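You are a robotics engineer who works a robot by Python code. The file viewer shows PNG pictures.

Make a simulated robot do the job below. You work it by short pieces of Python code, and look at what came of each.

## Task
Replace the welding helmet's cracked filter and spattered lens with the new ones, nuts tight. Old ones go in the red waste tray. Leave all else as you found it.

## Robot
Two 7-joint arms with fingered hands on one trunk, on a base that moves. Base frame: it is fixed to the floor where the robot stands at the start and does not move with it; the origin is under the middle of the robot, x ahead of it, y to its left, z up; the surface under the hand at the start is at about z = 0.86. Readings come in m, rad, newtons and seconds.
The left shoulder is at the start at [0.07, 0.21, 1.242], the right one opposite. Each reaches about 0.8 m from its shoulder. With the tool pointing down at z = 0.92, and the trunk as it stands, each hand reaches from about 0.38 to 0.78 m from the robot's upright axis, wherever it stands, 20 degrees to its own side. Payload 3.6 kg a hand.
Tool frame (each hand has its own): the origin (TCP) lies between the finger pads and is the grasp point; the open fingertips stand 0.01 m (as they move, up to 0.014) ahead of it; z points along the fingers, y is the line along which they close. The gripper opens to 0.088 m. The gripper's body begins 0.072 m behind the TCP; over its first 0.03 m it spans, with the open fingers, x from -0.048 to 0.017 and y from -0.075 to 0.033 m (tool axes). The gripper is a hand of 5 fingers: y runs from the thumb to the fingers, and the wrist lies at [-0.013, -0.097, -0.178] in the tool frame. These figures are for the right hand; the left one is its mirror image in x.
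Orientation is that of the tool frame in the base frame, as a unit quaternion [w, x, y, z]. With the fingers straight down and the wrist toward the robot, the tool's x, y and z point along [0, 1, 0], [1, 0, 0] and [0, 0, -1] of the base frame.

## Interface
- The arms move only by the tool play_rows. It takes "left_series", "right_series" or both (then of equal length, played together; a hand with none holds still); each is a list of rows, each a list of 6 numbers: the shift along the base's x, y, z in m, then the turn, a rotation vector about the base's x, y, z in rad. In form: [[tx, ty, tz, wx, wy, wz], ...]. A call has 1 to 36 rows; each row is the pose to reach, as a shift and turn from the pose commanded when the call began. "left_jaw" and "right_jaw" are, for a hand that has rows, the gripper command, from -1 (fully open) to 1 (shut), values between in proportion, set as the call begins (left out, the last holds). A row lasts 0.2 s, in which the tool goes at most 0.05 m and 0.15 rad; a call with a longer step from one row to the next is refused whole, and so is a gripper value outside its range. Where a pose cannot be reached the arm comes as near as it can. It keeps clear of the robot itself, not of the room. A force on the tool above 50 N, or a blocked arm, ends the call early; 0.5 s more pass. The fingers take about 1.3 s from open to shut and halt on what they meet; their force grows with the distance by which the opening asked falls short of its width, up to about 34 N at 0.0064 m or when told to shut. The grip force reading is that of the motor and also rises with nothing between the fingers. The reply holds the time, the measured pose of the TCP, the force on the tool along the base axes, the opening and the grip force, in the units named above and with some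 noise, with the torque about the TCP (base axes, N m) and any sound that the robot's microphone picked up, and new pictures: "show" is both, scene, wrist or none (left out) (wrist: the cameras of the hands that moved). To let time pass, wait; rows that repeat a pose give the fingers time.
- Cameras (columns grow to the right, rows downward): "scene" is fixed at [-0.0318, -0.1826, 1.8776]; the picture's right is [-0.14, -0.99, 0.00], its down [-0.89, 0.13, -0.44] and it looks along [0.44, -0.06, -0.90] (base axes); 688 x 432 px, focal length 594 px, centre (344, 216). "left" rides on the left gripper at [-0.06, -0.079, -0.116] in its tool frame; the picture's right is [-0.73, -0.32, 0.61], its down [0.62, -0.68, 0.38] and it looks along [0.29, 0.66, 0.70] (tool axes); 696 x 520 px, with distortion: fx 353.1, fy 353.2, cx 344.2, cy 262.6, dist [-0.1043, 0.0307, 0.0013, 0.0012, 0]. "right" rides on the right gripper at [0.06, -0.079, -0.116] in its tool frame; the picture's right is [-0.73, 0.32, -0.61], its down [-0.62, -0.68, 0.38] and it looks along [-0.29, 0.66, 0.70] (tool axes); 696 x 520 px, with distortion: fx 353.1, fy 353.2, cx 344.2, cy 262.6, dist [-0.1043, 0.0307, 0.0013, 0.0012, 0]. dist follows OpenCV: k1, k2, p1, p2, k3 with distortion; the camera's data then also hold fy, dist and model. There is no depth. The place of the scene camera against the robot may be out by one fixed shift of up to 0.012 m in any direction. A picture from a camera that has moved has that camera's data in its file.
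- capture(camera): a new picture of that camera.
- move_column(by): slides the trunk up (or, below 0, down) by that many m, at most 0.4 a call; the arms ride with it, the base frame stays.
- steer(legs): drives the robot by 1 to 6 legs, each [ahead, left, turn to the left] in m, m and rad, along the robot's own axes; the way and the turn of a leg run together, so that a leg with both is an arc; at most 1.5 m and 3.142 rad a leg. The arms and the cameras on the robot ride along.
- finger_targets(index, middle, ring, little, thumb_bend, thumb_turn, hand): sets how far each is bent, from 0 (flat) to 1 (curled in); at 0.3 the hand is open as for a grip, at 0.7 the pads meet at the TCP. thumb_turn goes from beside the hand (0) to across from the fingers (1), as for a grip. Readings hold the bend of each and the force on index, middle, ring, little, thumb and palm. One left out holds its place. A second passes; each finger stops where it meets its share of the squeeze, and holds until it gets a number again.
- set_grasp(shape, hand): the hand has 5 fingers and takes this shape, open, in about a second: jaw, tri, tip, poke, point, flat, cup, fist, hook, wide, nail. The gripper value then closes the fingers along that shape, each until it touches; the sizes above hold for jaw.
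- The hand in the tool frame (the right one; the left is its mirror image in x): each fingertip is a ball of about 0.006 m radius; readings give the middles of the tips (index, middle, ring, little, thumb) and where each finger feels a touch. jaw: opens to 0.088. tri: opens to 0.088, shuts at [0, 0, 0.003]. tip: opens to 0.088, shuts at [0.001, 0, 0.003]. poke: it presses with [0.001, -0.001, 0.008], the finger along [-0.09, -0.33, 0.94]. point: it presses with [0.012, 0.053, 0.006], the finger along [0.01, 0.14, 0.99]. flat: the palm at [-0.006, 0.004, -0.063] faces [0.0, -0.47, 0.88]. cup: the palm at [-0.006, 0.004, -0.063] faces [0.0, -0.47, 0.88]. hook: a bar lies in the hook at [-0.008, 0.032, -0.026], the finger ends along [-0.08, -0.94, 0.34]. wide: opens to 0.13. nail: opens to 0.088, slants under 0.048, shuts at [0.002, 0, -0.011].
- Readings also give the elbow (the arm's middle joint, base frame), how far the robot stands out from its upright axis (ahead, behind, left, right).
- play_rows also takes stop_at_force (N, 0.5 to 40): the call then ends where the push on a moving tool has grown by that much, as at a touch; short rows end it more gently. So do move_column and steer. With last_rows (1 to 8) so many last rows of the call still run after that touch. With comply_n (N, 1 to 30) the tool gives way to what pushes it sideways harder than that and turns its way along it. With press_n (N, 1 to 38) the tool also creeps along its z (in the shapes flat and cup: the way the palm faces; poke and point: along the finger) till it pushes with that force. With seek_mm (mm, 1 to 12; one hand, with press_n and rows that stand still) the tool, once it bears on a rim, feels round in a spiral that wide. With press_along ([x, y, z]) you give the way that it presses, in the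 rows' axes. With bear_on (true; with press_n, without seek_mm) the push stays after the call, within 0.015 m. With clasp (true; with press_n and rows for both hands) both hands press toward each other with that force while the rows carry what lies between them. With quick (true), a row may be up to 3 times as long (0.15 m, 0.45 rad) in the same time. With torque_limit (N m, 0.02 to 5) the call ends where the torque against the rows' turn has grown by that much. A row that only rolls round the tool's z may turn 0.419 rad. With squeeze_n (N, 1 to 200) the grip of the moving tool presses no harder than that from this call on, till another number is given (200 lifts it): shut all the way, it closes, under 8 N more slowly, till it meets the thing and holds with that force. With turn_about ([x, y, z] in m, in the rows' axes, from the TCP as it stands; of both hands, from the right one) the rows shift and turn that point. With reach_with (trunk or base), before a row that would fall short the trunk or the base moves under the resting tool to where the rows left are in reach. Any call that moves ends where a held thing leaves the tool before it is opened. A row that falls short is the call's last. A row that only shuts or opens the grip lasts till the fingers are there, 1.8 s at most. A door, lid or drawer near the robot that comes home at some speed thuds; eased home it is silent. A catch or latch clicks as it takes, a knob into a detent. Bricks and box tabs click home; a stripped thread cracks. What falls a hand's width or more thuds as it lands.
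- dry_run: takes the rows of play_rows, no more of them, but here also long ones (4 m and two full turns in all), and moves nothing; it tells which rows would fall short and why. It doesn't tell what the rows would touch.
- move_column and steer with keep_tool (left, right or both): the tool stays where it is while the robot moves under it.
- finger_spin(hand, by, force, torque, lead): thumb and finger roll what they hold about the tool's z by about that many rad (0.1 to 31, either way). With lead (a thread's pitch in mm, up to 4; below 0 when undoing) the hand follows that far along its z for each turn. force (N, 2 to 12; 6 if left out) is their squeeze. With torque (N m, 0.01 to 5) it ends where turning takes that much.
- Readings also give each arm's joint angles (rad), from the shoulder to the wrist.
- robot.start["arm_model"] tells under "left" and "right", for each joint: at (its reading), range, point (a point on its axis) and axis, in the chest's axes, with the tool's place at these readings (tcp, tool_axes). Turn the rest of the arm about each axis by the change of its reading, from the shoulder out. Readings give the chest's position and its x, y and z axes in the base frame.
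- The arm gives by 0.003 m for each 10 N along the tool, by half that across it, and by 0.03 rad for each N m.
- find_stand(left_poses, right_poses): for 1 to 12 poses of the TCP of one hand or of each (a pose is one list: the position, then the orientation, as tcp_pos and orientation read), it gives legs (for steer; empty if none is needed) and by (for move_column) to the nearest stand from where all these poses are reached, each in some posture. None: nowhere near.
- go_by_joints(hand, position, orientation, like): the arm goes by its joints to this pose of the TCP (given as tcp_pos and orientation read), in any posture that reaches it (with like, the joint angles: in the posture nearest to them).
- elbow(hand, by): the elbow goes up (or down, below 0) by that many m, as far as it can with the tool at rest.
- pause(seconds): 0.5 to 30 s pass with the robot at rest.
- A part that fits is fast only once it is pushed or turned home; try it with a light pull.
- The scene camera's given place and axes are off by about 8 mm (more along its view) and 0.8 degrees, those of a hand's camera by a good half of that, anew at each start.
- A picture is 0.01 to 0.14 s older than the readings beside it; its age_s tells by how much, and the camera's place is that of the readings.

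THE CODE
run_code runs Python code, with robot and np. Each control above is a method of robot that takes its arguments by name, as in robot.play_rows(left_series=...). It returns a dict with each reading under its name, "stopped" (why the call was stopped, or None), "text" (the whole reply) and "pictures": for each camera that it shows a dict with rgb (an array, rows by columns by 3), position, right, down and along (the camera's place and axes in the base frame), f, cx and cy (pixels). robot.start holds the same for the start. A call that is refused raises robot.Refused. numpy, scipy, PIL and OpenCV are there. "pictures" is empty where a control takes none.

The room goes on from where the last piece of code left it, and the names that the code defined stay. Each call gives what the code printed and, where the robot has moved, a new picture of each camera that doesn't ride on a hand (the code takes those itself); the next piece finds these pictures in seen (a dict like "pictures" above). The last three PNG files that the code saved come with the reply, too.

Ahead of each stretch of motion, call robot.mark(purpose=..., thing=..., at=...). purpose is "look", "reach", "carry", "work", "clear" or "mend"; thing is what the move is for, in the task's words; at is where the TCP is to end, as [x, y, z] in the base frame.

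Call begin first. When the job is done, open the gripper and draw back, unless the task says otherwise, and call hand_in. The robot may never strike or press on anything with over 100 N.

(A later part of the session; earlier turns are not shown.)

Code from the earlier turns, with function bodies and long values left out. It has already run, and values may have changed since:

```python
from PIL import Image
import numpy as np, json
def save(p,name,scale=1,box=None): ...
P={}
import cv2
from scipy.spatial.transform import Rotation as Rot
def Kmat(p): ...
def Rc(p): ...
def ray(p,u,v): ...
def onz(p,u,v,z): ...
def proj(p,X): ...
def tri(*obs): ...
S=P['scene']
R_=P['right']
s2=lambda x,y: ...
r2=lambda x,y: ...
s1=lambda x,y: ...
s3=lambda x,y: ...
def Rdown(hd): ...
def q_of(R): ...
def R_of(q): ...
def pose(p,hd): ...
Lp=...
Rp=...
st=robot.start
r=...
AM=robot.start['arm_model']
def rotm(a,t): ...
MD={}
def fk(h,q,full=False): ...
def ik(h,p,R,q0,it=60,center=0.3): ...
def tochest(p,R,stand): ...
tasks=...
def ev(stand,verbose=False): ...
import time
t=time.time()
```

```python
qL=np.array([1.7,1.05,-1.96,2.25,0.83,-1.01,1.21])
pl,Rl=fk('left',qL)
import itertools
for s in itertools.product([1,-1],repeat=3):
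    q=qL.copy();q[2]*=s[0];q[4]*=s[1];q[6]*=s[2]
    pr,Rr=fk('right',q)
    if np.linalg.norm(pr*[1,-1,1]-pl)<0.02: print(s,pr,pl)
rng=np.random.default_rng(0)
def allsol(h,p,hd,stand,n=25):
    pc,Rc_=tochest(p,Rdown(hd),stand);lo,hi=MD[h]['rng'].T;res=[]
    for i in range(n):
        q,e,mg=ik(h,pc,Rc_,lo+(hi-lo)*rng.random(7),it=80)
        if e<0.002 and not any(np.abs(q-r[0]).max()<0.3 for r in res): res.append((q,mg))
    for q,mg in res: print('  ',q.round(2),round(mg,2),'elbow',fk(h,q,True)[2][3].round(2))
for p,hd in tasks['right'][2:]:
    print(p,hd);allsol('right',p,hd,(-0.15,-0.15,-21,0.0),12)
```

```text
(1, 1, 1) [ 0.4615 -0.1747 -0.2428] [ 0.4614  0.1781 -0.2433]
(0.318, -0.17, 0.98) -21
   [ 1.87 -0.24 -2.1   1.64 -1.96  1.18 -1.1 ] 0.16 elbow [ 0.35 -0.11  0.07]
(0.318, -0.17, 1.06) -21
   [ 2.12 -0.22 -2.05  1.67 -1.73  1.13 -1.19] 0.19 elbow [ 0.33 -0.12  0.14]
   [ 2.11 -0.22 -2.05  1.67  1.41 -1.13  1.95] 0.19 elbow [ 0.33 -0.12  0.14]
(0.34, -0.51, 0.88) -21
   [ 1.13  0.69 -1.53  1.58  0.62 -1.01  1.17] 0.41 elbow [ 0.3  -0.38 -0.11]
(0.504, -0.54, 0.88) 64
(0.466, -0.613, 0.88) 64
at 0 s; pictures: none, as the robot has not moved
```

```python
U=np.array([np.cos(np.radians(-21)),np.sin(np.radians(-21))]);V=np.array([-U[1],U[0]])
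qn=np.array([1.5,0.9,-1.8,1.8,0.8,-0.9,0.8])
def ev(stand,verbose=False,T=None):
    out=[];T=T or tasks
    for h in T:
        for p,hd in T[h]:
            pc,Rc_=tochest(p,Rdown(hd),stand)
            q,e,mg=ik(h,pc,Rc_,qn,it=30)
            out.append(mg if e<0.002 else -e)
            if verbose: print(h,p,hd,q.round(2),round(e,4),round(mg,2),'elbow',fk(h,q,True)[2][3].round(2))
    return np.array(out)
T2={'left':[tasks['left'][i] for i in (0,2,3)],'right':[tasks['right'][i] for i in (0,2,4,5,6)]}
res=[];t=time.time()
for u in [0,-0.05,-0.1]:
  for v in [-0.1,-0.15,-0.2,-0.25,-0.3]:
    for hd in [-21,-5,10]:
      for dz in [-0.08,0.0,0.08]:
        xy=u*U+v*V;o=ev((xy[0],xy[1],hd,dz),T=T2);res.append((o.min(),u,v,hd,dz,o.round(2)))
res.sort(key=lambda r:-r[0])
for r in res[:25]:print(r)
print(time.time()-t)
```

```text
(np.float64(0.2101025379330228), -0.05, -0.3, 10, 0.0, array([0.63, 0.72, 0.43, 0.24, 0.21, 0.23, 0.41, 0.37]))
(np.float64(0.17111782837051548), -0.05, -0.25, 10, 0.0, array([0.58, 0.75, 0.39, 0.17, 0.21, 0.33, 0.37, 0.29]))
(np.float64(0.14566292011821158), -0.05, -0.25, 10, -0.08, array([0.52, 0.74, 0.42, 0.15, 0.26, 0.21, 0.34, 0.27]))
(np.float64(0.13641350236103755), 0, -0.3, 10, 0.08, array([0.54, 0.61, 0.41, 0.14, 0.14, 0.21, 0.61, 0.51]))
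(np.float64(0.12472529063466209), -0.05, -0.3, 10, -0.08, array([0.55, 0.76, 0.43, 0.29, 0.24, 0.12, 0.38, 0.34]))
(np.float64(0.1140038624482762), 0, -0.3, 10, 0.0, array([0.45, 0.71, 0.32, 0.24, 0.2 , 0.11, 0.61, 0.54]))
(np.float64(0.10992492946287813), 0, -0.2, -5, 0.0, array([0.11, 0.42, 0.11, 0.12, 0.21, 0.31, 0.37, 0.28]))
(np.float64(0.08907206792676625), 0, -0.25, -5, 0.0, array([0.16, 0.54, 0.09, 0.27, 0.13, 0.21, 0.42, 0.37]))
(np.float64(0.08464381407511912), 0, -0.25, 10, 0.0, array([0.38, 0.72, 0.3 , 0.08, 0.21, 0.23, 0.57, 0.47]))
(np.float64(0.08444776673634191), 0, -0.25, 10, 0.08, array([0.47, 0.71, 0.32, 0.08, 0.13, 0.31, 0.55, 0.46]))
(np.float64(0.07281980221632534), 0, -0.2, -5, -0.08, array([0.09, 0.27, 0.07, 0.09, 0.27, 0.21, 0.33, 0.25]))
(np.float64(0.06575523000082928), 0, -0.3, -5, -0.08, array([0.21, 0.56, 0.07, 0.34, 0.07, 0.16, 0.41, 0.38]))
(np.float64(0.05750817535456498), 0, -0.25, 10, -0.08, array([0.36, 0.58, 0.27, 0.06, 0.27, 0.08, 0.48, 0.41]))
(np.float64(0.051356793896386144), 0, -0.25, -5, -0.08, array([0.14, 0.4 , 0.05, 0.26, 0.17, 0.15, 0.38, 0.32]))
(np.float64(0.03732911912958031), 0, -0.3, -5, 0.0, array([0.24, 0.7 , 0.1 , 0.27, 0.04, 0.16, 0.45, 0.43]))
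(np.float64(0.024960703944932217), -0.05, -0.2, 10, 0.0, array([0.52, 0.75, 0.37, 0.02, 0.19, 0.39, 0.3 , 0.16]))
(np.float64(0.024882496143705746), 0, -0.3, 10, -0.08, array([0.43, 0.74, 0.29, 0.23, 0.24, 0.02, 0.53, 0.47]))
(np.float64(0.0005640928771488696), 0, -0.2, 10, 0.08, array([0.43, 0.75, 0.27, 0.  , 0.09, 0.44, 0.5 , 0.37]))
(np.float64(-0.0025150710970951), -0.05, -0.2, 10, -0.08, array([ 0.5 ,  0.62,  0.42, -0.  ,  0.24,  0.25,  0.28,  0.17]))
(np.float64(-0.004844246713124781), -0.05, -0.25, -5, -0.08, array([ 0.32,  0.54,  0.24,  0.34,  0.24,  0.24, -0.  ,  0.07]))
(np.float64(-0.007036515740297622), 0, -0.25, -5, 0.08, array([ 0.27,  0.75,  0.21,  0.17,  0.11,  0.31, -0.01,  0.16]))
(np.float64(-0.009152244484690894), -0.05, -0.3, -5, -0.08, array([ 0.39,  0.69,  0.25,  0.34,  0.13,  0.22, -0.01,  0.17]))
(np.float64(-0.012066069389369228), 0, -0.2, -5, 0.08, array([ 0.22,  0.63,  0.16,  0.13,  0.13,  0.41, -0.01, -0.01]))
(np.float64(-0.012473902800736146), 0, -0.3, -5, 0.08, array([ 0.34,  0.65,  0.22,  0.19,  0.03,  0.23, -0.01,  0.35]))
(np.float64(-0.01589128906614863), -0.1, -0.25, 10, -0.08, array([ 0.54,  0.74,  0.44,  0.24,  0.24,  0.29, -0.02, -0.02]))
25.930248260498047
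at 0 s; pictures: none, as the robot has not moved
```

```python
uv=lambda X:np.array([X[:2]@U,X[:2]@V])
for px in [(588,240),(583,410),(150,165),(102,260),(390,125),(510,147),(440,385),(570,410),(205,330)]:
    X=onz(S,*px,0.86);print(px,X,uv(X))
for px in [(295/1.5,100/1.5),(570/1.5,510/1.5),(505/1.5,695/1.5),(440/1.5,778/1.5),(645/1.5,628/1.5),(755/1.5,778/1.5)]:
    X=onz(R_,*px,0.86);print('r',X,uv(X))
T2={'left':[((0.345,-0.10,1.0),-21),((0.37,0.08,0.87),-21),((0.318,-0.17,0.99),-21)],'right':[((0.29,-0.24,1.0),25),((0.318,-0.17,0.98),-21),((0.318,-0.17,1.05),-21),((0.34,-0.51,0.88),20),((0.504,-0.54,0.88),64),((0.466,-0.613,0.88),64)]}
res=[];t=time.time()
for u in [-0.03,-0.07,-0.11]:
  for v in [-0.2,-0.25,-0.3,-0.35]:
    for hd in [0,10,20,30]:
      for dz in [-0.1,-0.04,0.02]:
        xy=u*U+v*V;o=ev((xy[0],xy[1],hd,dz),T=T2);res.append((round(o.min(),2),u,v,hd,dz,o.round(2)))
res.sort(key=lambda r:-r[0])
for r in res[:30]:print(r)
```

```text
(588, 240) [ 0.3468 -0.6999  0.86  ] [ 0.5746 -0.5292]
(583, 410) [ 0.0536 -0.5927  0.86  ] [ 0.2624 -0.5341]
(150, 165) [0.6308 0.1113 0.86  ] [0.549 0.33 ]
(102, 260) [0.4379 0.1994 0.86  ] [0.3374 0.343 ]
(390, 125) [ 0.656  -0.3794  0.86  ] [ 0.7484 -0.1191]
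(510, 147) [ 0.5679 -0.6104  0.86  ] [ 0.7489 -0.3663]
(440, 385) [ 0.1271 -0.3685  0.86  ] [ 0.2507 -0.2984]
(570, 410) [ 0.0567 -0.5715  0.86  ] [ 0.2577 -0.5132]
(205, 330) [0.2784 0.0172 0.86  ] [0.2538 0.1158]
r [ 0.7508 -0.2117  0.86  ] [0.7767 0.0714]
r [ 0.5542 -0.7126  0.86  ] [ 0.7728 -0.4667]
r [ 0.3578 -0.7075  0.86  ] [ 0.5876 -0.5323]
r [ 0.2818 -0.6758  0.86  ] [ 0.5053 -0.5299]
r [ 0.4917 -0.855   0.86  ] [ 0.7654 -0.622 ]
r [ 0.4149 -1.0786  0.86  ] [ 0.7739 -0.8583]
(np.float64(0.23), -0.07, -0.3, 10, -0.1, array([0.46, 0.74, 0.44, 0.3 , 0.24, 0.23, 0.42, 0.29, 0.24]))
(np.float64(0.23), -0.07, -0.3, 10, -0.04, array([0.5 , 0.75, 0.45, 0.3 , 0.23, 0.24, 0.5 , 0.31, 0.27]))
(np.float64(0.21), -0.03, -0.3, 10, -0.1, array([0.44, 0.75, 0.41, 0.21, 0.24, 0.23, 0.27, 0.42, 0.37]))
(np.float64(0.2), -0.03, -0.25, 0, -0.1, array([0.28, 0.52, 0.24, 0.2 , 0.27, 0.26, 0.37, 0.31, 0.25]))
(np.float64(0.2), -0.03, -0.25, 0, -0.04, array([0.27, 0.6 , 0.24, 0.2 , 0.25, 0.27, 0.45, 0.35, 0.29]))
(np.float64(0.2), -0.03, -0.25, 0, 0.02, array([0.31, 0.72, 0.29, 0.24, 0.2 , 0.25, 0.57, 0.32, 0.27]))
(np.float64(0.2), -0.03, -0.3, 10, -0.04, array([0.48, 0.74, 0.41, 0.2 , 0.23, 0.24, 0.35, 0.48, 0.44]))
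(np.float64(0.2), -0.03, -0.35, 20, -0.04, array([0.56, 0.79, 0.5 , 0.22, 0.2 , 0.21, 0.28, 0.59, 0.52]))
(np.float64(0.2), -0.07, -0.35, 10, -0.04, array([0.54, 0.78, 0.48, 0.36, 0.2 , 0.21, 0.53, 0.32, 0.33]))
(np.float64(0.2), -0.07, -0.35, 20, -0.04, array([0.57, 0.78, 0.52, 0.29, 0.2 , 0.2 , 0.42, 0.45, 0.42]))
(np.float64(0.19), -0.03, -0.3, 10, 0.02, array([0.52, 0.7 , 0.42, 0.25, 0.19, 0.23, 0.47, 0.51, 0.46]))
(np.float64(0.19), -0.03, -0.35, 10, -0.1, array([0.47, 0.75, 0.44, 0.38, 0.2 , 0.19, 0.29, 0.45, 0.42]))
(np.float64(0.19), -0.03, -0.35, 10, -0.04, array([0.52, 0.75, 0.46, 0.35, 0.19, 0.2 , 0.38, 0.51, 0.49]))
(np.float64(0.19), -0.03, -0.35, 20, -0.1, array([0.51, 0.72, 0.49, 0.23, 0.21, 0.19, 0.19, 0.51, 0.46]))
(np.float64(0.19), -0.07, -0.35, 10, -0.1, array([0.49, 0.74, 0.46, 0.38, 0.21, 0.19, 0.45, 0.31, 0.3 ]))
(np.float64(0.18), -0.03, -0.3, 0, -0.1, array([0.34, 0.67, 0.25, 0.35, 0.18, 0.21, 0.38, 0.35, 0.31]))
(np.float64(0.18), -0.03, -0.35, 20, 0.02, array([0.62, 0.79, 0.53, 0.24, 0.18, 0.2 , 0.41, 0.58, 0.44]))
(np.float64(0.18), -0.07, -0.35, 20, -0.1, array([0.52, 0.69, 0.5 , 0.31, 0.2 , 0.18, 0.34, 0.4 , 0.36]))
(np.float64(0.18), -0.07, -0.35, 20, 0.02, array([0.64, 0.83, 0.56, 0.27, 0.18, 0.2 , 0.54, 0.44, 0.43]))
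(np.float64(0.17), -0.03, -0.35, 10, 0.02, array([0.59, 0.71, 0.49, 0.3 , 0.17, 0.19, 0.5 , 0.53, 0.52]))
(np.float64(0.17), -0.07, -0.3, 20, 0.02, array([0.58, 0.75, 0.5 , 0.19, 0.17, 0.2 , 0.54, 0.4 , 0.35]))
(np.float64(0.17), -0.11, -0.35, 20, -0.1, array([0.52, 0.65, 0.5 , 0.31, 0.19, 0.17, 0.5 , 0.19, 0.19]))
(np.float64(0.16), -0.03, -0.3, 0, -0.04, array([0.33, 0.74, 0.26, 0.35, 0.16, 0.19, 0.46, 0.38, 0.35]))
(np.float64(0.16), -0.07, -0.25, 10, -0.1, array([0.45, 0.7 , 0.43, 0.16, 0.25, 0.24, 0.43, 0.24, 0.17]))
(np.float64(0.16), -0.07, -0.25, 10, -0.04, array([0.46, 0.77, 0.42, 0.16, 0.23, 0.25, 0.51, 0.26, 0.18]))
(np.float64(0.16), -0.07, -0.3, 20, -0.1, array([0.5 , 0.73, 0.48, 0.16, 0.21, 0.19, 0.33, 0.36, 0.3 ]))
(np.float64(0.15), -0.03, -0.3, 0, 0.02, array([0.37, 0.7 , 0.3 , 0.33, 0.15, 0.16, 0.58, 0.34, 0.35]))
(np.float64(0.15), -0.07, -0.3, 20, -0.04, array([0.54, 0.77, 0.49, 0.15, 0.2 , 0.21, 0.42, 0.41, 0.36]))
(np.float64(0.15), -0.07, -0.35, 30, -0.04, array([0.58, 0.59, 0.52, 0.16, 0.15, 0.15, 0.35, 0.45, 0.3 ]))
(np.float64(0.14), -0.07, -0.35, 30, 0.02, array([0.59, 0.16, 0.51, 0.19, 0.14, 0.15, 0.48, 0.41, 0.24]))
at 0 s; pictures: none, as the robot has not moved
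```

```python
L_=P['left']
print('card 3',tri((S,261,96),(L_,790/1.5,308/1.5)),'card W',tri((S,274,82),(L_,820/1.5,225/1.5)))
S0=S
robot.mark(purpose='reach',thing='helmet nuts (stand that reaches helmet, tray and new parts)',at=[0.45,-0.26,1.16])
r=robot.steer(legs=[[-0.118,-0.225,0.0]])
print(r['text'])
S1=r['pictures']['scene']
print({k:v for k,v in S1.items() if k!='rgb'})
P1={c:robot.capture(camera=c)['pictures'][c] for c in ['left','right']}
save(P1['left'],'l.png',1.5);save(P1['right'],'r.png',1.5);save(S1,'s.png',2)
```

```text
card 3 (array([ 0.6216, -0.1363,  1.0566]), [0.0066, 0.0066]) card W (array([ 0.6181, -0.1605,  1.0942]), [0.0064, 0.0064])
time: 2.3
left_tcp_pos: [0.4514, -0.2597, 1.1629]
left_orientation: [-0.002, 0.705, 0.709, 0.001]
left_force: [0.6, -0.3, -0.7]
left_wrist_torque: [0.0, 0.03, 0.0]
left_gripper_width: 0.0877
left_gripper_force: 0.1
left_shape: jaw
left_bend: [0.3, 0.3, 0.3, 0.3, 0.3, 0.97]
left_finger forces: [0.0, 0.1, 0.0, 0.1, 0.1, 0.1]
left_fingertips: [[-0.0058, 0.0492, 0.0017], [0.0086, 0.0504, 0.0029], [0.0229, 0.0501, 0.0001], [0.0357, 0.0475, -0.0159], [0.0001, -0.0501, 0.0014]]
left_joint angles: [1.873, 0.232, -1.644, 1.536, 1.237, -1.412, 1.342]
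left_elbow: [0.2475, 0.0242, 1.3301]
right_tcp_pos: [0.2142, -0.7183, 1.1499]
right_orientation: [-0.003, 0.704, 0.71, 0.002]
right_force: [0.9, 0.0, -0.2]
right_wrist_torque: [0.02, 0.0, 0.02]
right_gripper_width: 0.0875
right_gripper_force: 0.1
right_shape: jaw
right_bend: [0.3, 0.3, 0.3, 0.3, 0.3, 0.97]
right_finger forces: [0.1, 0.0, 0.0, 0.1, 0.0, 0.0]
right_fingertips: [[0.0045, 0.0495, 0.0021], [-0.0083, 0.0508, 0.0032], [-0.0233, 0.0496, -0.0004], [-0.0354, 0.0483, -0.0164], [-0.0006, -0.0497, 0.0008]]
right_joint angles: [-1.108, 1.103, 1.6, 2.124, 1.573, -1.412, 0.086]
right_elbow: [-0.1434, -0.7253, 1.1926]
trunk travel left (down, up): [-0.778, 0.162]
robot x, y, heading: [-0.1146, -0.2249, 0.007]
stands out: [0.631, 0.267, 0.309, 0.569]
chest position: [-0.1128, -0.2312, 1.2425]
chest axes: [[1.0, 0.0062, -0.0014], [-0.0062, 1.0, 0.003], [0.0014, -0.003, 1.0]]
{'position': array([-0.0318, -0.1826,  1.8776]), 'right': array([-0.145 , -0.9894,  0.    ]), 'down': array([-0.8881,  0.1302, -0.4408]), 'along': array([ 0.4361, -0.0639, -0.8976]), 'f': 593.5, 'cx': 344.0, 'cy': 216.0, 'age_s': 0.043}
at 2 s; pictures: scene, l.png, r.png, s.png
```

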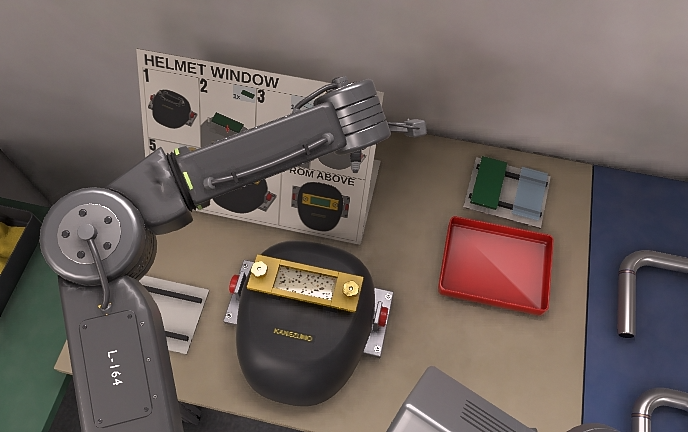

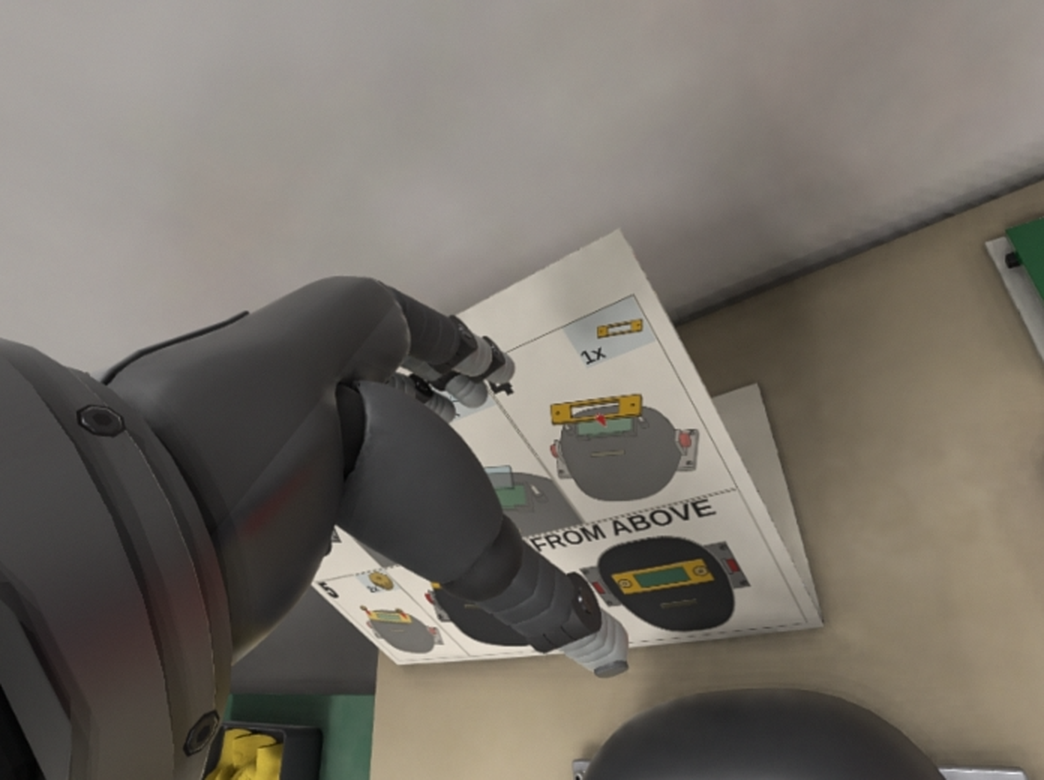

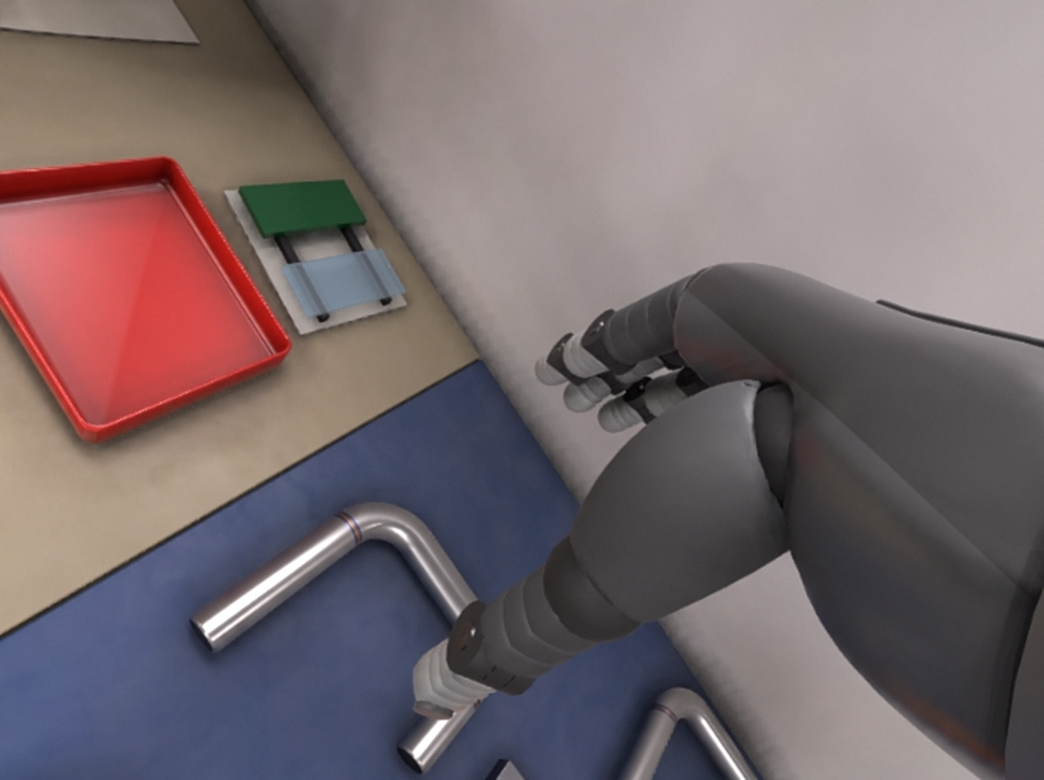

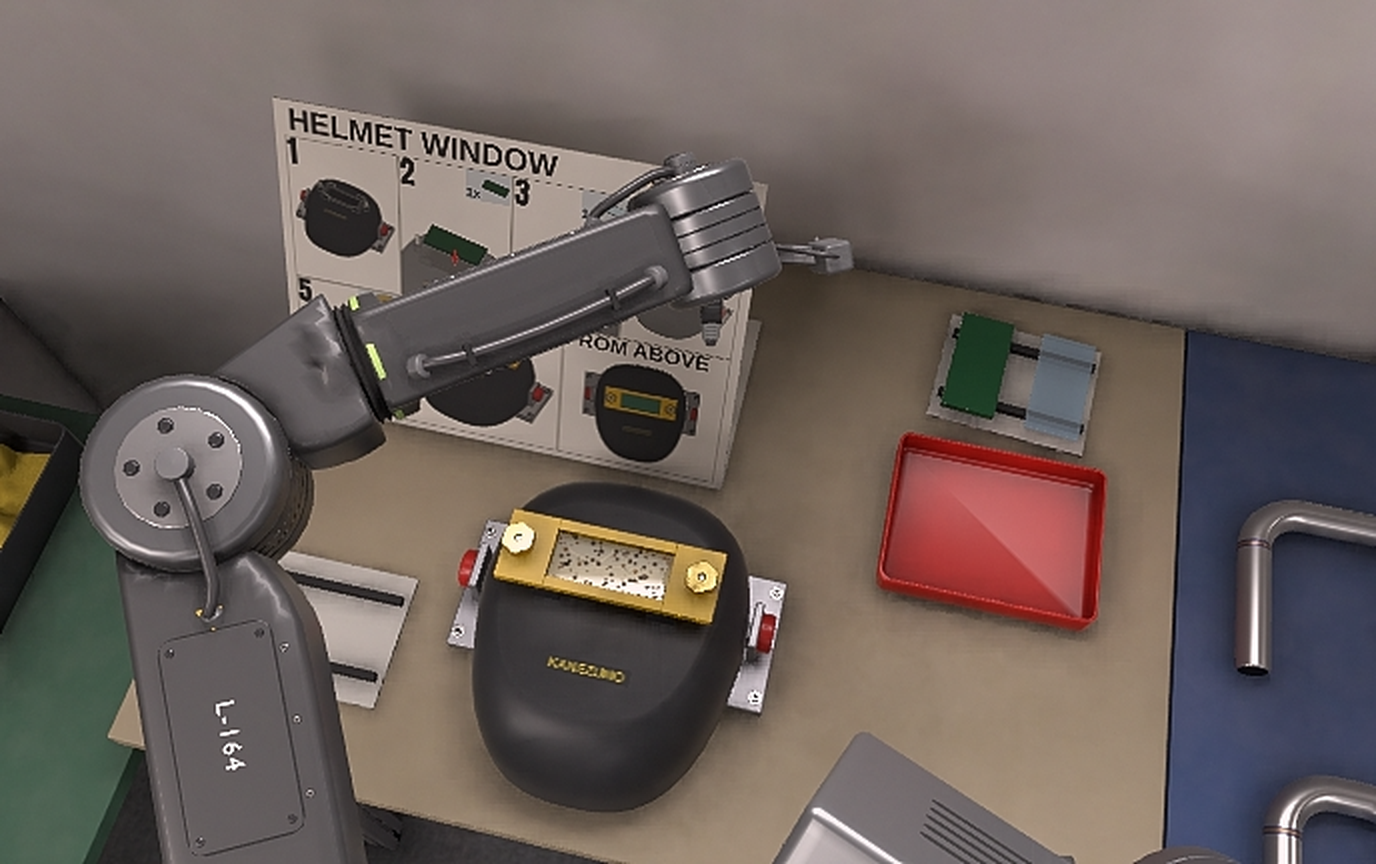

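```python
STAND=(-0.113,-0.231,-0.35,0.0)
save(P1['right'],'r.png',8,(140,105,285,235))
for hd in [-21,-35,-50,-65]:
    print('L',hd,ev(STAND,T={'left':[((0.365,-0.105,1.0),hd),((0.365,-0.105,1.1),hd),((0.33,0.02,0.87),hd),((0.44,0.0,0.87),hd)]}).round(2))
for hd in [-21,0,15,30,45,60]:
    print('R',hd,ev(STAND,T={'right':[((0.31,-0.245,1.0),hd),((0.31,-0.245,1.1),hd),((0.29,-0.36,0.87),hd),((0.38,-0.37,0.87),hd)]}).round(2))
ev(STAND,True,T={'left':[((0.338,-0.175,1.0),-21)],'right':[((0.31,-0.245,1.1),25),((0.338,-0.175,1.0),-21),((0.338,-0.175,1.06),-21),((0.504,-0.54,0.88),64),((0.466,-0.613,0.88),64)]})
pc,Rc_=tochest((0.29,-0.275,1.11),Rdown(25),STAND)
qg,e,mg=ik('right',pc,Rc_,qn);print(qg,e,mg)
q0=np.array(r['right_joint angles'])
for s in np.linspace(0,1,11):
    p,R,pts,_=fk('right',q0+(qg-q0)*s,True);print(round(s,1),p+[-0.113,-0.231,1.242],R[:,2],pts[3]+[-0.113,-0.231,1.242])
```

```text
L -21 [0.35 0.33 0.45 0.78]
L -35 [0.39 0.38 0.52 0.71]
L -50 [0.47 0.45 0.61 0.73]
L -65 [0.57 0.52 0.66 0.72]
R -21 [0.25 0.3  0.03 0.16]
R 0 [0.28 0.3  0.12 0.31]
R 15 [0.28 0.27 0.29 0.5 ]
R 30 [0.29 0.27 0.32 0.63]
R 45 [0.32 0.31 0.37 0.7 ]
R 60 [0.39 0.37 0.45 0.65]
left (0.338, -0.175, 1.0) -21 [ 1.73  0.66 -1.97  2.21  0.81 -1.08  1.45] 0.0 0.31 elbow [0.32 0.38 0.03]
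right (0.31, -0.245, 1.1) 25 [ 2.1   0.53 -1.97  2.25  1.18 -1.02  1.45] 0.0 0.26 elbow [ 0.31 -0.34  0.13]
right (0.338, -0.175, 1.0) -21 [ 2.07 -0.15 -2.22  1.82  1.38 -1.18  2.34] 0.0 0.23 elbow [ 0.34 -0.14  0.13]
right (0.338, -0.175, 1.06) -21 [ 2.25 -0.12 -2.19  1.84  1.55 -1.15  2.23] 0.0 0.26 elbow [ 0.31 -0.15  0.18]
right (0.504, -0.54, 0.88) 64 [ 1.22  0.66 -1.54  0.67  2.23 -1.03 -1.41] 0.0 0.38 elbow [ 0.31 -0.37 -0.09]
right (0.466, -0.613, 0.88) 64 [ 1.2   0.82 -1.55  0.72  2.29 -1.08 -1.53] 0.0 0.33 elbow [ 0.28 -0.41 -0.08]
[ 2.2113  0.6265 -2.0378  2.3614  1.2088 -0.9833  1.4445] 2.5480716214258316e-16 0.15188498547534168
0.0 [ 0.2093 -0.7173  1.1541] [ 0.0031  0.0002 -1.    ] [-0.1463 -0.7262  1.1936]
0.1 [ 0.236  -0.6783  1.1195] [ 0.0548  0.2094 -0.9763] [-0.1276 -0.7198  1.1454]
0.2 [ 0.2736 -0.6167  1.1022] [ 0.0854  0.4012 -0.912 ] [-0.0906 -0.7107  1.1041]
0.3 [ 0.3101 -0.537   1.1066] [ 0.0731  0.5526 -0.8303] [-0.0383 -0.6989  1.0769]
0.4 [ 0.3324 -0.4471  1.1289] [ 0.0157  0.6451 -0.7639] [ 0.0232 -0.6847  1.0695]
0.5 [ 0.3325 -0.3577  1.1568] [-0.0676  0.6683 -0.7408] [ 0.0859 -0.6688  1.0845]
0.6 [ 0.3125 -0.2808  1.1753] [-0.1438  0.6206 -0.7708] [ 0.1415 -0.6521  1.1215]
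0.7 [ 0.2843 -0.2274  1.174 ] [-0.1809  0.5104 -0.8407] [ 0.1826 -0.6358  1.1769]
0.8 [ 0.2648 -0.206   1.1535] [-0.1625  0.3545 -0.9208] [ 0.2036 -0.6208  1.245 ]
0.9 [ 0.2665 -0.2213  1.1261] [-0.0947  0.1759 -0.9799] [ 0.201  -0.6079  1.3187]
1.0 [ 0.2903 -0.2725  1.111 ] [ 0.  0. -1.] [ 0.1737 -0.5977  1.3904]
at 2 s; pictures: r.png
```

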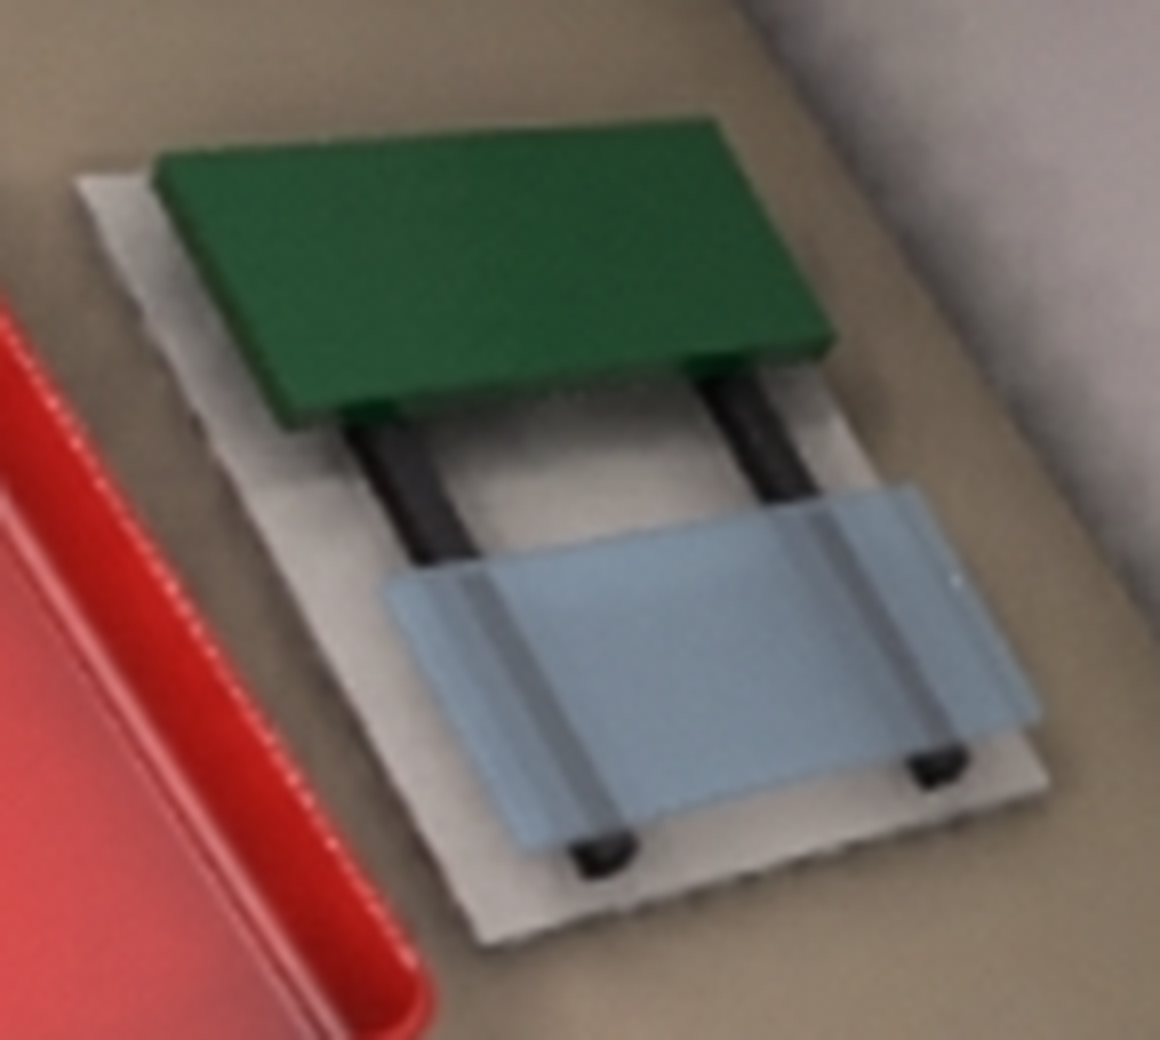

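```python
r3=lambda x,y:(P1['right'],140+x/8-.5,105+y/8-.5)
print('filter',[tri(r2(*a),r3(*b)) for a,b in [((550,123),(714,118)),((654,300),(836,338)),((316,510),(292,408)),((193,303),(165,155))]])
print('lens',[tri(r2(*a),r3(*b)) for a,b in [((714,416),(916,484)),((820,598),(1044,712)),((510,860),(525,850)),((385,648),(385,580))]])
print('base',[tri(r2(*a),r3(*b)) for a,b in [((110,298),(76,178)),((476,924),(482,946)),((815,632),(1050,785))]])
LAST=[r]
def rd():
    return LAST[0]
def call(f,**k):
    r=f(**k)
    if 'left_tcp_pos' in r: LAST[0]=r
    return r
def cur(h):
    r=rd();return np.array(r[h+'_tcp_pos']),R_of(r[h+'_orientation'])
def head(R): return np.degrees(np.arctan2(R[1,1],R[0,1]))
def brief(r,hs=('left','right')):
    print('t',r.get('time'),'stopped:',r['stopped'],{k:r[k] for k in r if 'sound' in k})
    for h in hs:
        R=R_of(r[h+'_orientation'])
        print(' ',h,np.array(r[h+'_tcp_pos']),'hd %.1f'%head(R),'z',R[:,2].round(3),'F',r[h+'_force'],'T',r[h+'_wrist_torque'],'w',r[h+'_gripper_width'],'g',r[h+'_gripper_force'],'ff',r[h+'_finger forces'],'q',np.round(r[h+'_joint angles'],2))
from scipy.spatial.transform import Slerp
def path(h,wps,v=0.03,w=0.11,blend=0.02,n=None,start=None):
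    """rows through waypoints [(pos,R)], corners rounded, eased in and out"""
    p0,R0=start or cur(h)
    Ps=[p0]+[np.array(p,float) for p,_ in wps];Rs=[R0]+[R if isinstance(R,np.ndarray) else (R0 if R is None else Rdown(R)) for _,R in wps]
    X=np.array([np.r_[p-p0,Rot.from_matrix(R@R0.T).as_rotvec()] for p,R in zip(Ps,Rs)])
    d=np.diff(X,axis=0);c=np.maximum(np.maximum(np.linalg.norm(d[:,:3],axis=1)/v,np.linalg.norm(d[:,3:],axis=1)/w),1e-6)
    T=np.r_[0,np.cumsum(c)]
    if n is None: n=max(2,int(np.ceil(T[-1]*1.25+0.5)))
    def at(t): return np.array([np.interp(t,T,X[:,k]) for k in range(6)])
    rows=[]
    for i in range(1,n+1):
        s=i/n;a=0.2
        s=(s*s/(2*a) if s<a else (1-a-(1-s)**2/(2*a) if s>1-a else s-a/2))/(1-a)
        t=s*T[-1];b=min(blend/v,t,T[-1]-t)
        rows.append(np.mean([at(t+x) for x in np.linspace(-b,b,9)],axis=0))
    return [[float(x) for x in r] for r in rows]
def move(h,wps,jaw=None,hold=0,v=0.03,w=0.11,blend=0.02,n=None,**k):
    rows=path(h,wps,v,w,blend,n);rows+=[rows[-1]]*hold
    k[h+'_series']=rows
    if jaw is not None:k[h+'_jaw']=float(jaw)
    r=call(robot.play_rows,**k);brief(r,(h,));return r
def snap(c):
    r=robot.capture(camera=c);p=r['pictures'][c]
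    if c+'_tcp_pos' in r: LAST[0]=r
    if c!='scene':
        p['tcp'],p['Rt']=cur(c);p['tips']=np.array(rd()[c+'_fingertips'])
    return p
robot.mark(purpose='reach',thing='left nut',at=[0.365,-0.105,1.09])
r=move('left',[((0.36,-0.105,1.10),-50)])
A1=snap('left');save(A1,'l.png',1.6)
```

```text
filter [(array([ 0.562 , -0.5429,  0.8864]), [0.0001, 0.0001]), (array([ 0.5418, -0.5874,  0.8843]), [0.0002, 0.0002]), (array([ 0.4447, -0.5396,  0.8856]), [0.0004, 0.0004]), (array([ 0.466 , -0.4956,  0.8867]), [0.0005, 0.0005])]
lens [(array([ 0.5289, -0.6159,  0.8814]), [0.0004, 0.0004]), (array([ 0.506 , -0.6607,  0.8816]), [0.0003, 0.0003]), (array([ 0.4092, -0.6133,  0.8813]), [0.0002, 0.0002]), (array([ 0.4316, -0.5682,  0.882 ]), [0.0007, 0.0007])]
base [(array([ 0.465 , -0.4835,  0.8691]), [0.0003, 0.0003]), (array([ 0.3984, -0.6177,  0.8691]), [0.0, 0.0]), (array([ 0.5058, -0.6705,  0.8684]), [0.0001, 0.0001])]
t 5.8 stopped: None {}
  left [ 0.3585 -0.1038  1.0996] hd -50.0 z [ 0.001 -0.004 -1.   ] F [-0.6, 0.1, -0.8] T [-0.02, 0.04, 0.02] w 0.0877 g 0.1 ff [0.0, 0.1, 0.0, 0.0, 0.1, 0.1] q [ 1.8   0.98 -1.73  2.08  1.54 -0.91  0.26]
at 6 s; pictures: scene, l.png
```

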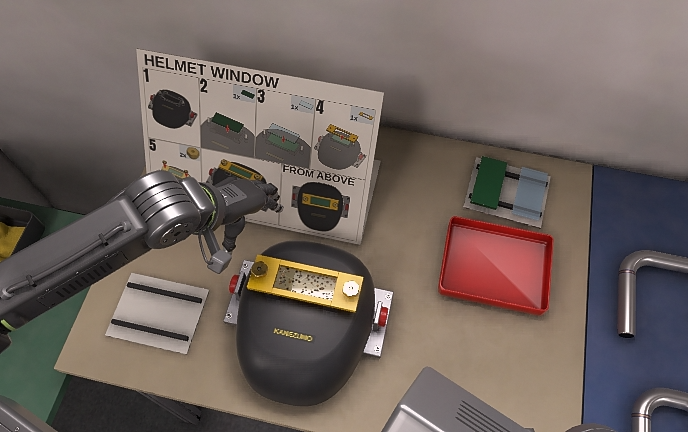

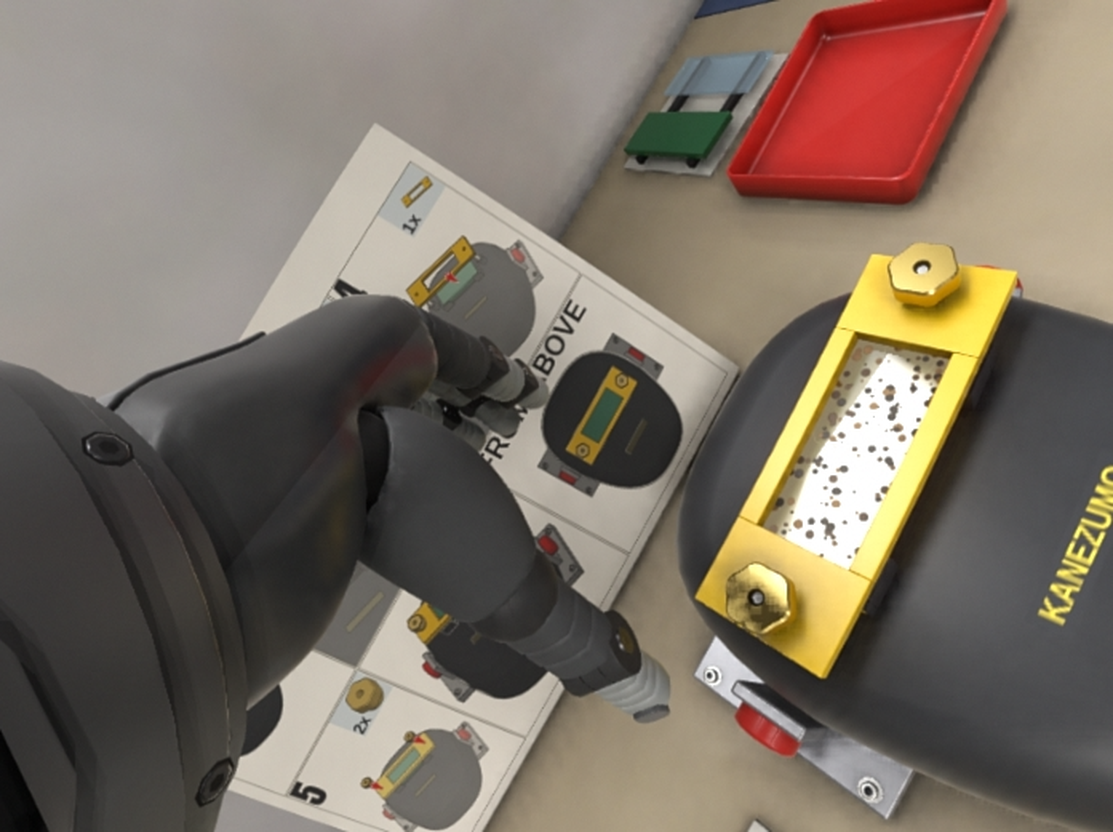

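```python
tgt=(0.305,-0.275,1.10);hdR=35
pc,Rc_=tochest(tgt,Rdown(hdR),STAND)
qg,e,mg=ik('right',pc,Rc_,qn);print(qg,e,mg)
robot.mark(purpose='reach',thing='right nut',at=list(tgt))
r=call(robot.go_by_joints,hand='right',position=list(tgt),orientation=[float(x) for x in q_of(Rdown(hdR))],like=[float(x) for x in qg])
brief(r)
B1=snap('right');save(B1,'r.png',1.6)
A1b=snap('left')
print(A1['position'],A1b['position'],A1['tcp'],A1b['tcp'])
```

```text
[ 2.0621  0.7049 -1.9557  2.2967  1.2148 -0.9341  1.1469] 2.7883156411855034e-16 0.2165306981037438
t 11.3 stopped: None {}
  left [ 0.3576 -0.1025  1.0994] hd -50.0 z [-0.001 -0.004 -1.   ] F [-0.8, -0.1, -0.7] T [-0.02, 0.01, 0.02] w 0.0877 g 0.1 ff [0.0, 0.0, 0.0, 0.0, 0.0, 0.1] q [ 1.8   0.99 -1.73  2.09  1.54 -0.91  0.27]
  right [ 0.3052 -0.2737  1.1005] hd 35.0 z [ 0.001  0.002 -1.   ] F [0.5, -0.5, -0.6] T [-0.03, -0.01, 0.02] w 0.0878 g 0.1 ff [0.0, 0.0, 0.0, 0.0, 0.0, 0.0] q [ 2.01  0.74 -1.9   2.32  1.19 -0.99  1.14]
[ 0.2632 -0.0828  1.2154] [ 0.263  -0.0805  1.2155] [ 0.3585 -0.1038  1.0996] [ 0.3576 -0.1025  1.0994]
at 11 s; pictures: scene, r.png
```

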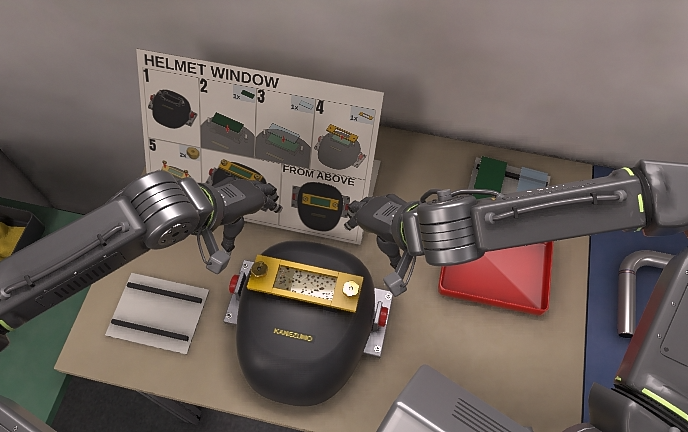

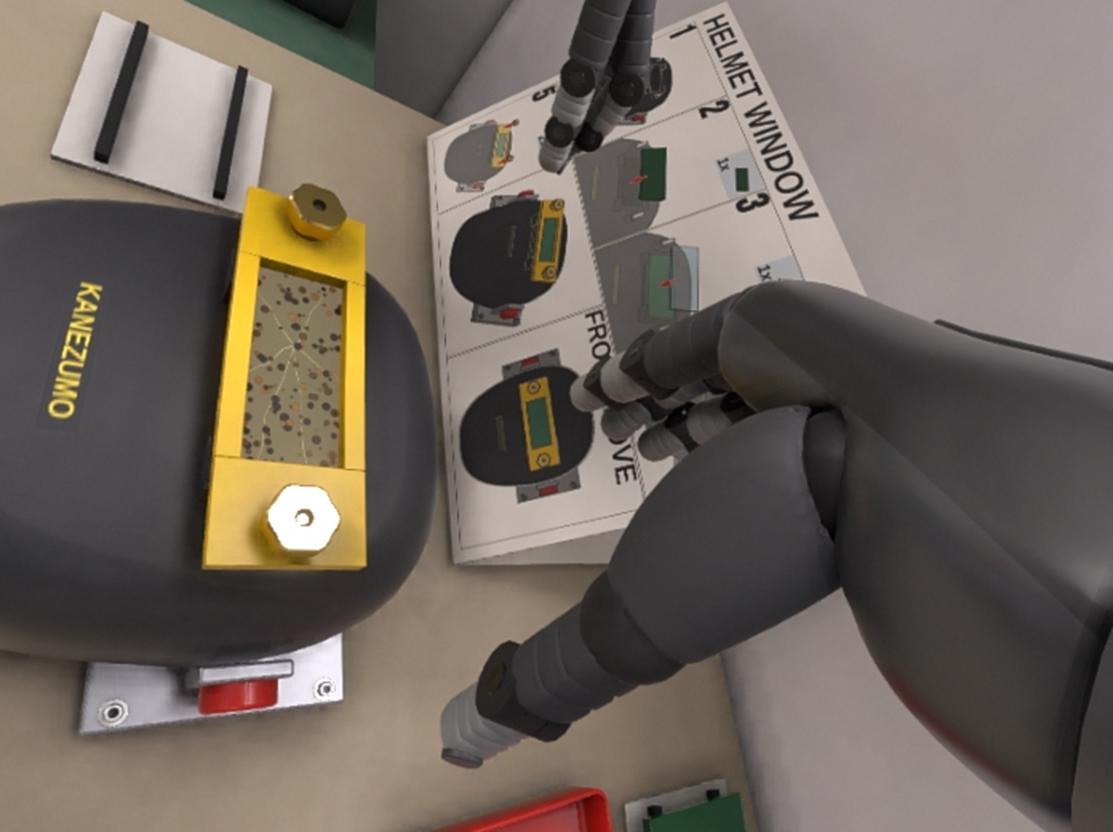

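```python
from PIL import ImageDraw
def zoom(p,box,sc,name,marks=None,grid=10,gamma=1.0):
    a=np.asarray(p['rgb']).astype(float)
    a=(255*(a/255)**gamma).astype(np.uint8)
    im=Image.fromarray(a).crop(box);im=im.resize((int(im.width*sc),int(im.height*sc)),Image.BICUBIC);d=ImageDraw.Draw(im)
    f=lambda u,v:((u-box[0]+.5)*sc,(v-box[1]+.5)*sc)
    if grid:
        for u in range((box[0]//grid+1)*grid,box[2],grid):
            x,_=f(u,0);d.line([(x,0),(x,8)],fill=(0,255,255));d.text((x+2,8),str(u),fill=(0,255,255))
        for v in range((box[1]//grid+1)*grid,box[3],grid):
            _,y=f(0,v);d.line([(0,y),(8,y)],fill=(0,255,255));d.text((10,y-5),str(v),fill=(0,255,255))
    if marks is not None:
        for m in marks:
            m=np.atleast_2d(m)
            if len(m)==1:
                x,y=f(*m[0]);d.line([(x-5,y),(x+5,y)],fill=(255,0,255));d.line([(x,y-5),(x,y+5)],fill=(255,0,255))
            else: d.line([f(*q) for q in m],fill=(255,0,255))
    im.save(name)
    return lambda x,y:(box[0]+x/sc-.5,box[1]+y/sc-.5)
za=zoom(A1b,(420,135,660,435),4,'l.png',grid=20)
zb=zoom(B1,(110,100,250,370),4.5,'r.png',grid=20)
```

```text
at 11 s; pictures: l.png, r.png
```

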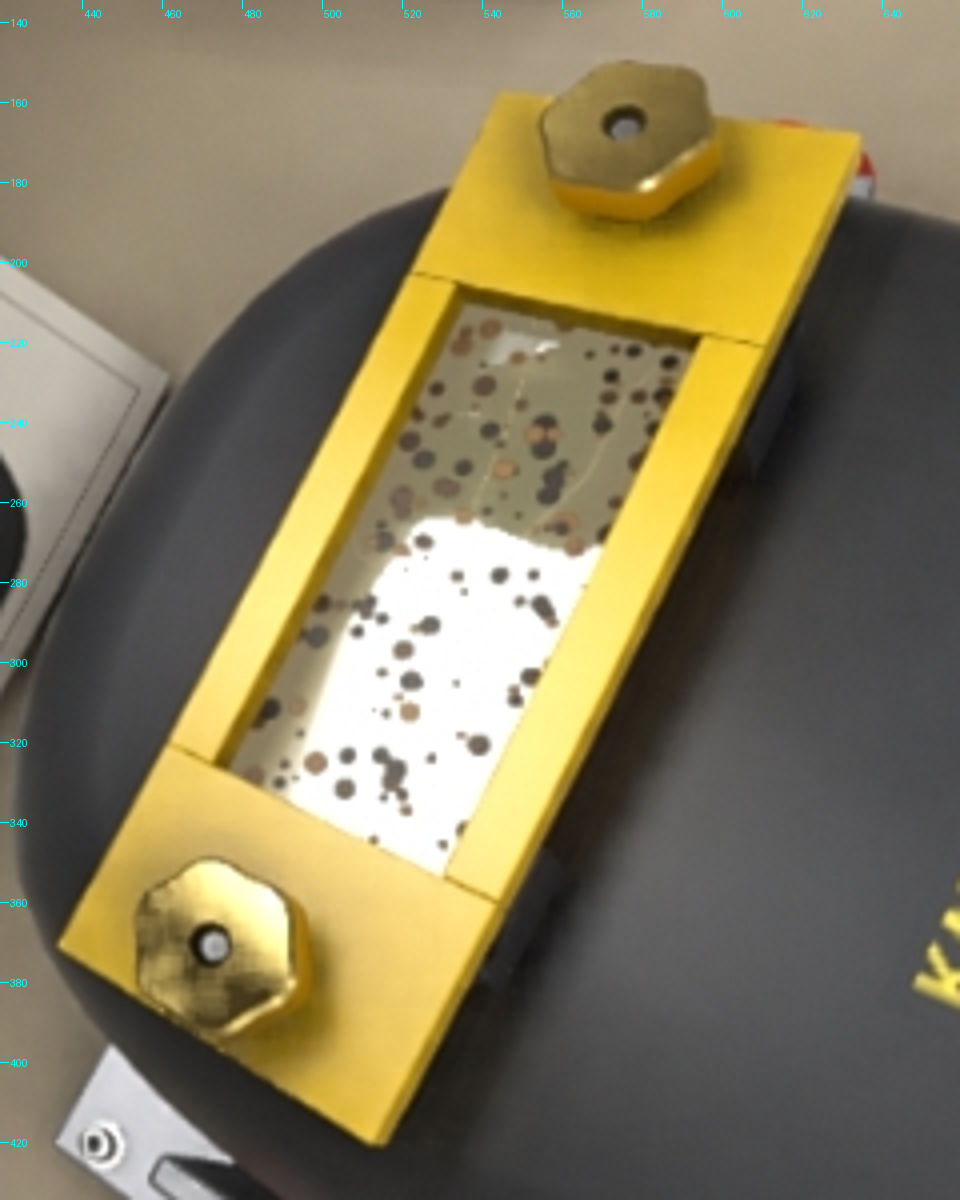

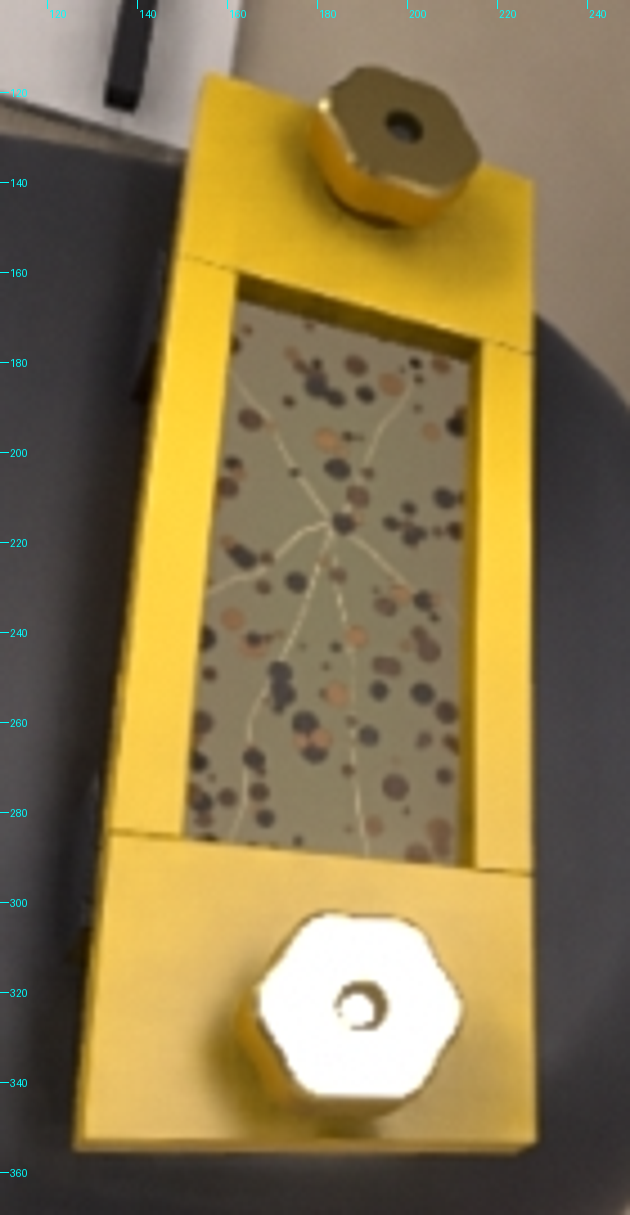

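```python
oa=dict(FR=(498,93),NR=(861,134),NL=(374,1146),FL=(57,944),wFR=(458,282),wNR=(700,333),wNL=(443,877),wFL=(215,764),nR=(624,123),nL=(210,945))
ob=dict(NL=(205,72),FL=(535,180),FR=(537,1141),NR=(80,1139),wNL=(238,270),wFL=(481,340),wFR=(476,869),wNR=(182,836),nL=(403,127),nR=(360,1005))
oa={k:za(*v) for k,v in oa.items()};ob={k:zb(*v) for k,v in ob.items()}
X={}
for k in oa:
    X[k],e=tri((A1b,*oa[k]),(B1,*ob[k]));print(k,X[k],e)
n=np.linalg.norm
print(n(X['FR']-X['FL']),n(X['NR']-X['NL']),n(X['FR']-X['NR']),n(X['FL']-X['NL']),n(X['nR']-X['nL']),n(X['wFR']-X['wFL']),n(X['wFR']-X['wNR']))
d=X['FL']-X['FR']+X['NL']-X['NR'];print(np.degrees(np.arctan2(d[1],d[0]))-90)
def tipmarks(p):
    W=p['tcp']+p['tips']@p['Rt'].T;M=[]
    for w in W:
        a=np.cross(w-p['position'],[0,0,1]);a/=n(a);b=np.cross(w-p['position'],a);b/=n(b)
        M.append(proj(p,[w+0.006*(np.cos(t)*a+np.sin(t)*b) for t in np.linspace(0,2*np.pi,25)]))
    return M
zoom(A1b,(250,190,450,470),4,'l.png',tipmarks(A1b),grid=20,gamma=0.7)
zoom(B1,(250,200,450,500),4,'r.png',tipmarks(B1),grid=20,gamma=0.7)
for p in (A1,A1b,B1): print(p['Rt'].T@(p['position']-p['tcp']),(p['Rt'].T@Rc(p)).T)
```

```text
FR [ 0.3062 -0.2605  0.9859] [0.0016, 0.0016]
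NR [ 0.2513 -0.2389  0.9864] [0.0037, 0.0037]
NL [ 0.3115 -0.0796  0.9995] [0.0031, 0.0031]
FL [ 0.3629 -0.1     1.0002] [0.0016, 0.0016]
wFR [ 0.3113 -0.2192  0.9896] [0.0016, 0.0016]
wNR [ 0.2741 -0.2042  0.9905] [0.0033, 0.0033]
wNL [ 0.3062 -0.1172  0.9974] [0.0027, 0.0027]
wFL [ 0.3421 -0.1316  0.997 ] [0.0017, 0.0017]
nR [ 0.2835 -0.236   1.0034] [0.0023, 0.0023]
nL [ 0.3327 -0.1016  1.0147] [0.0022, 0.0022]
0.1708248659757719 0.17085789031943624 0.058940462929064165 0.05533313467634712 0.14361538440054733 0.09320673875175148 0.040108677390620524
-20.078541132975275
[-0.0597 -0.0769 -0.116 ] [[-0.7266 -0.3235  0.6061]
 [ 0.6225 -0.6833  0.3817]
 [ 0.2905  0.6546  0.6979]]
[-0.0587 -0.0773 -0.1161] [[-0.7265 -0.3231  0.6064]
 [ 0.6225 -0.6828  0.3823]
 [ 0.2906  0.6553  0.6973]]
[ 0.0594 -0.0785 -0.1148] [[-0.7267  0.3234 -0.606 ]
 [-0.6234 -0.681   0.3843]
 [-0.2884  0.6571  0.6965]]
at 11 s; pictures: l.png, r.png
```

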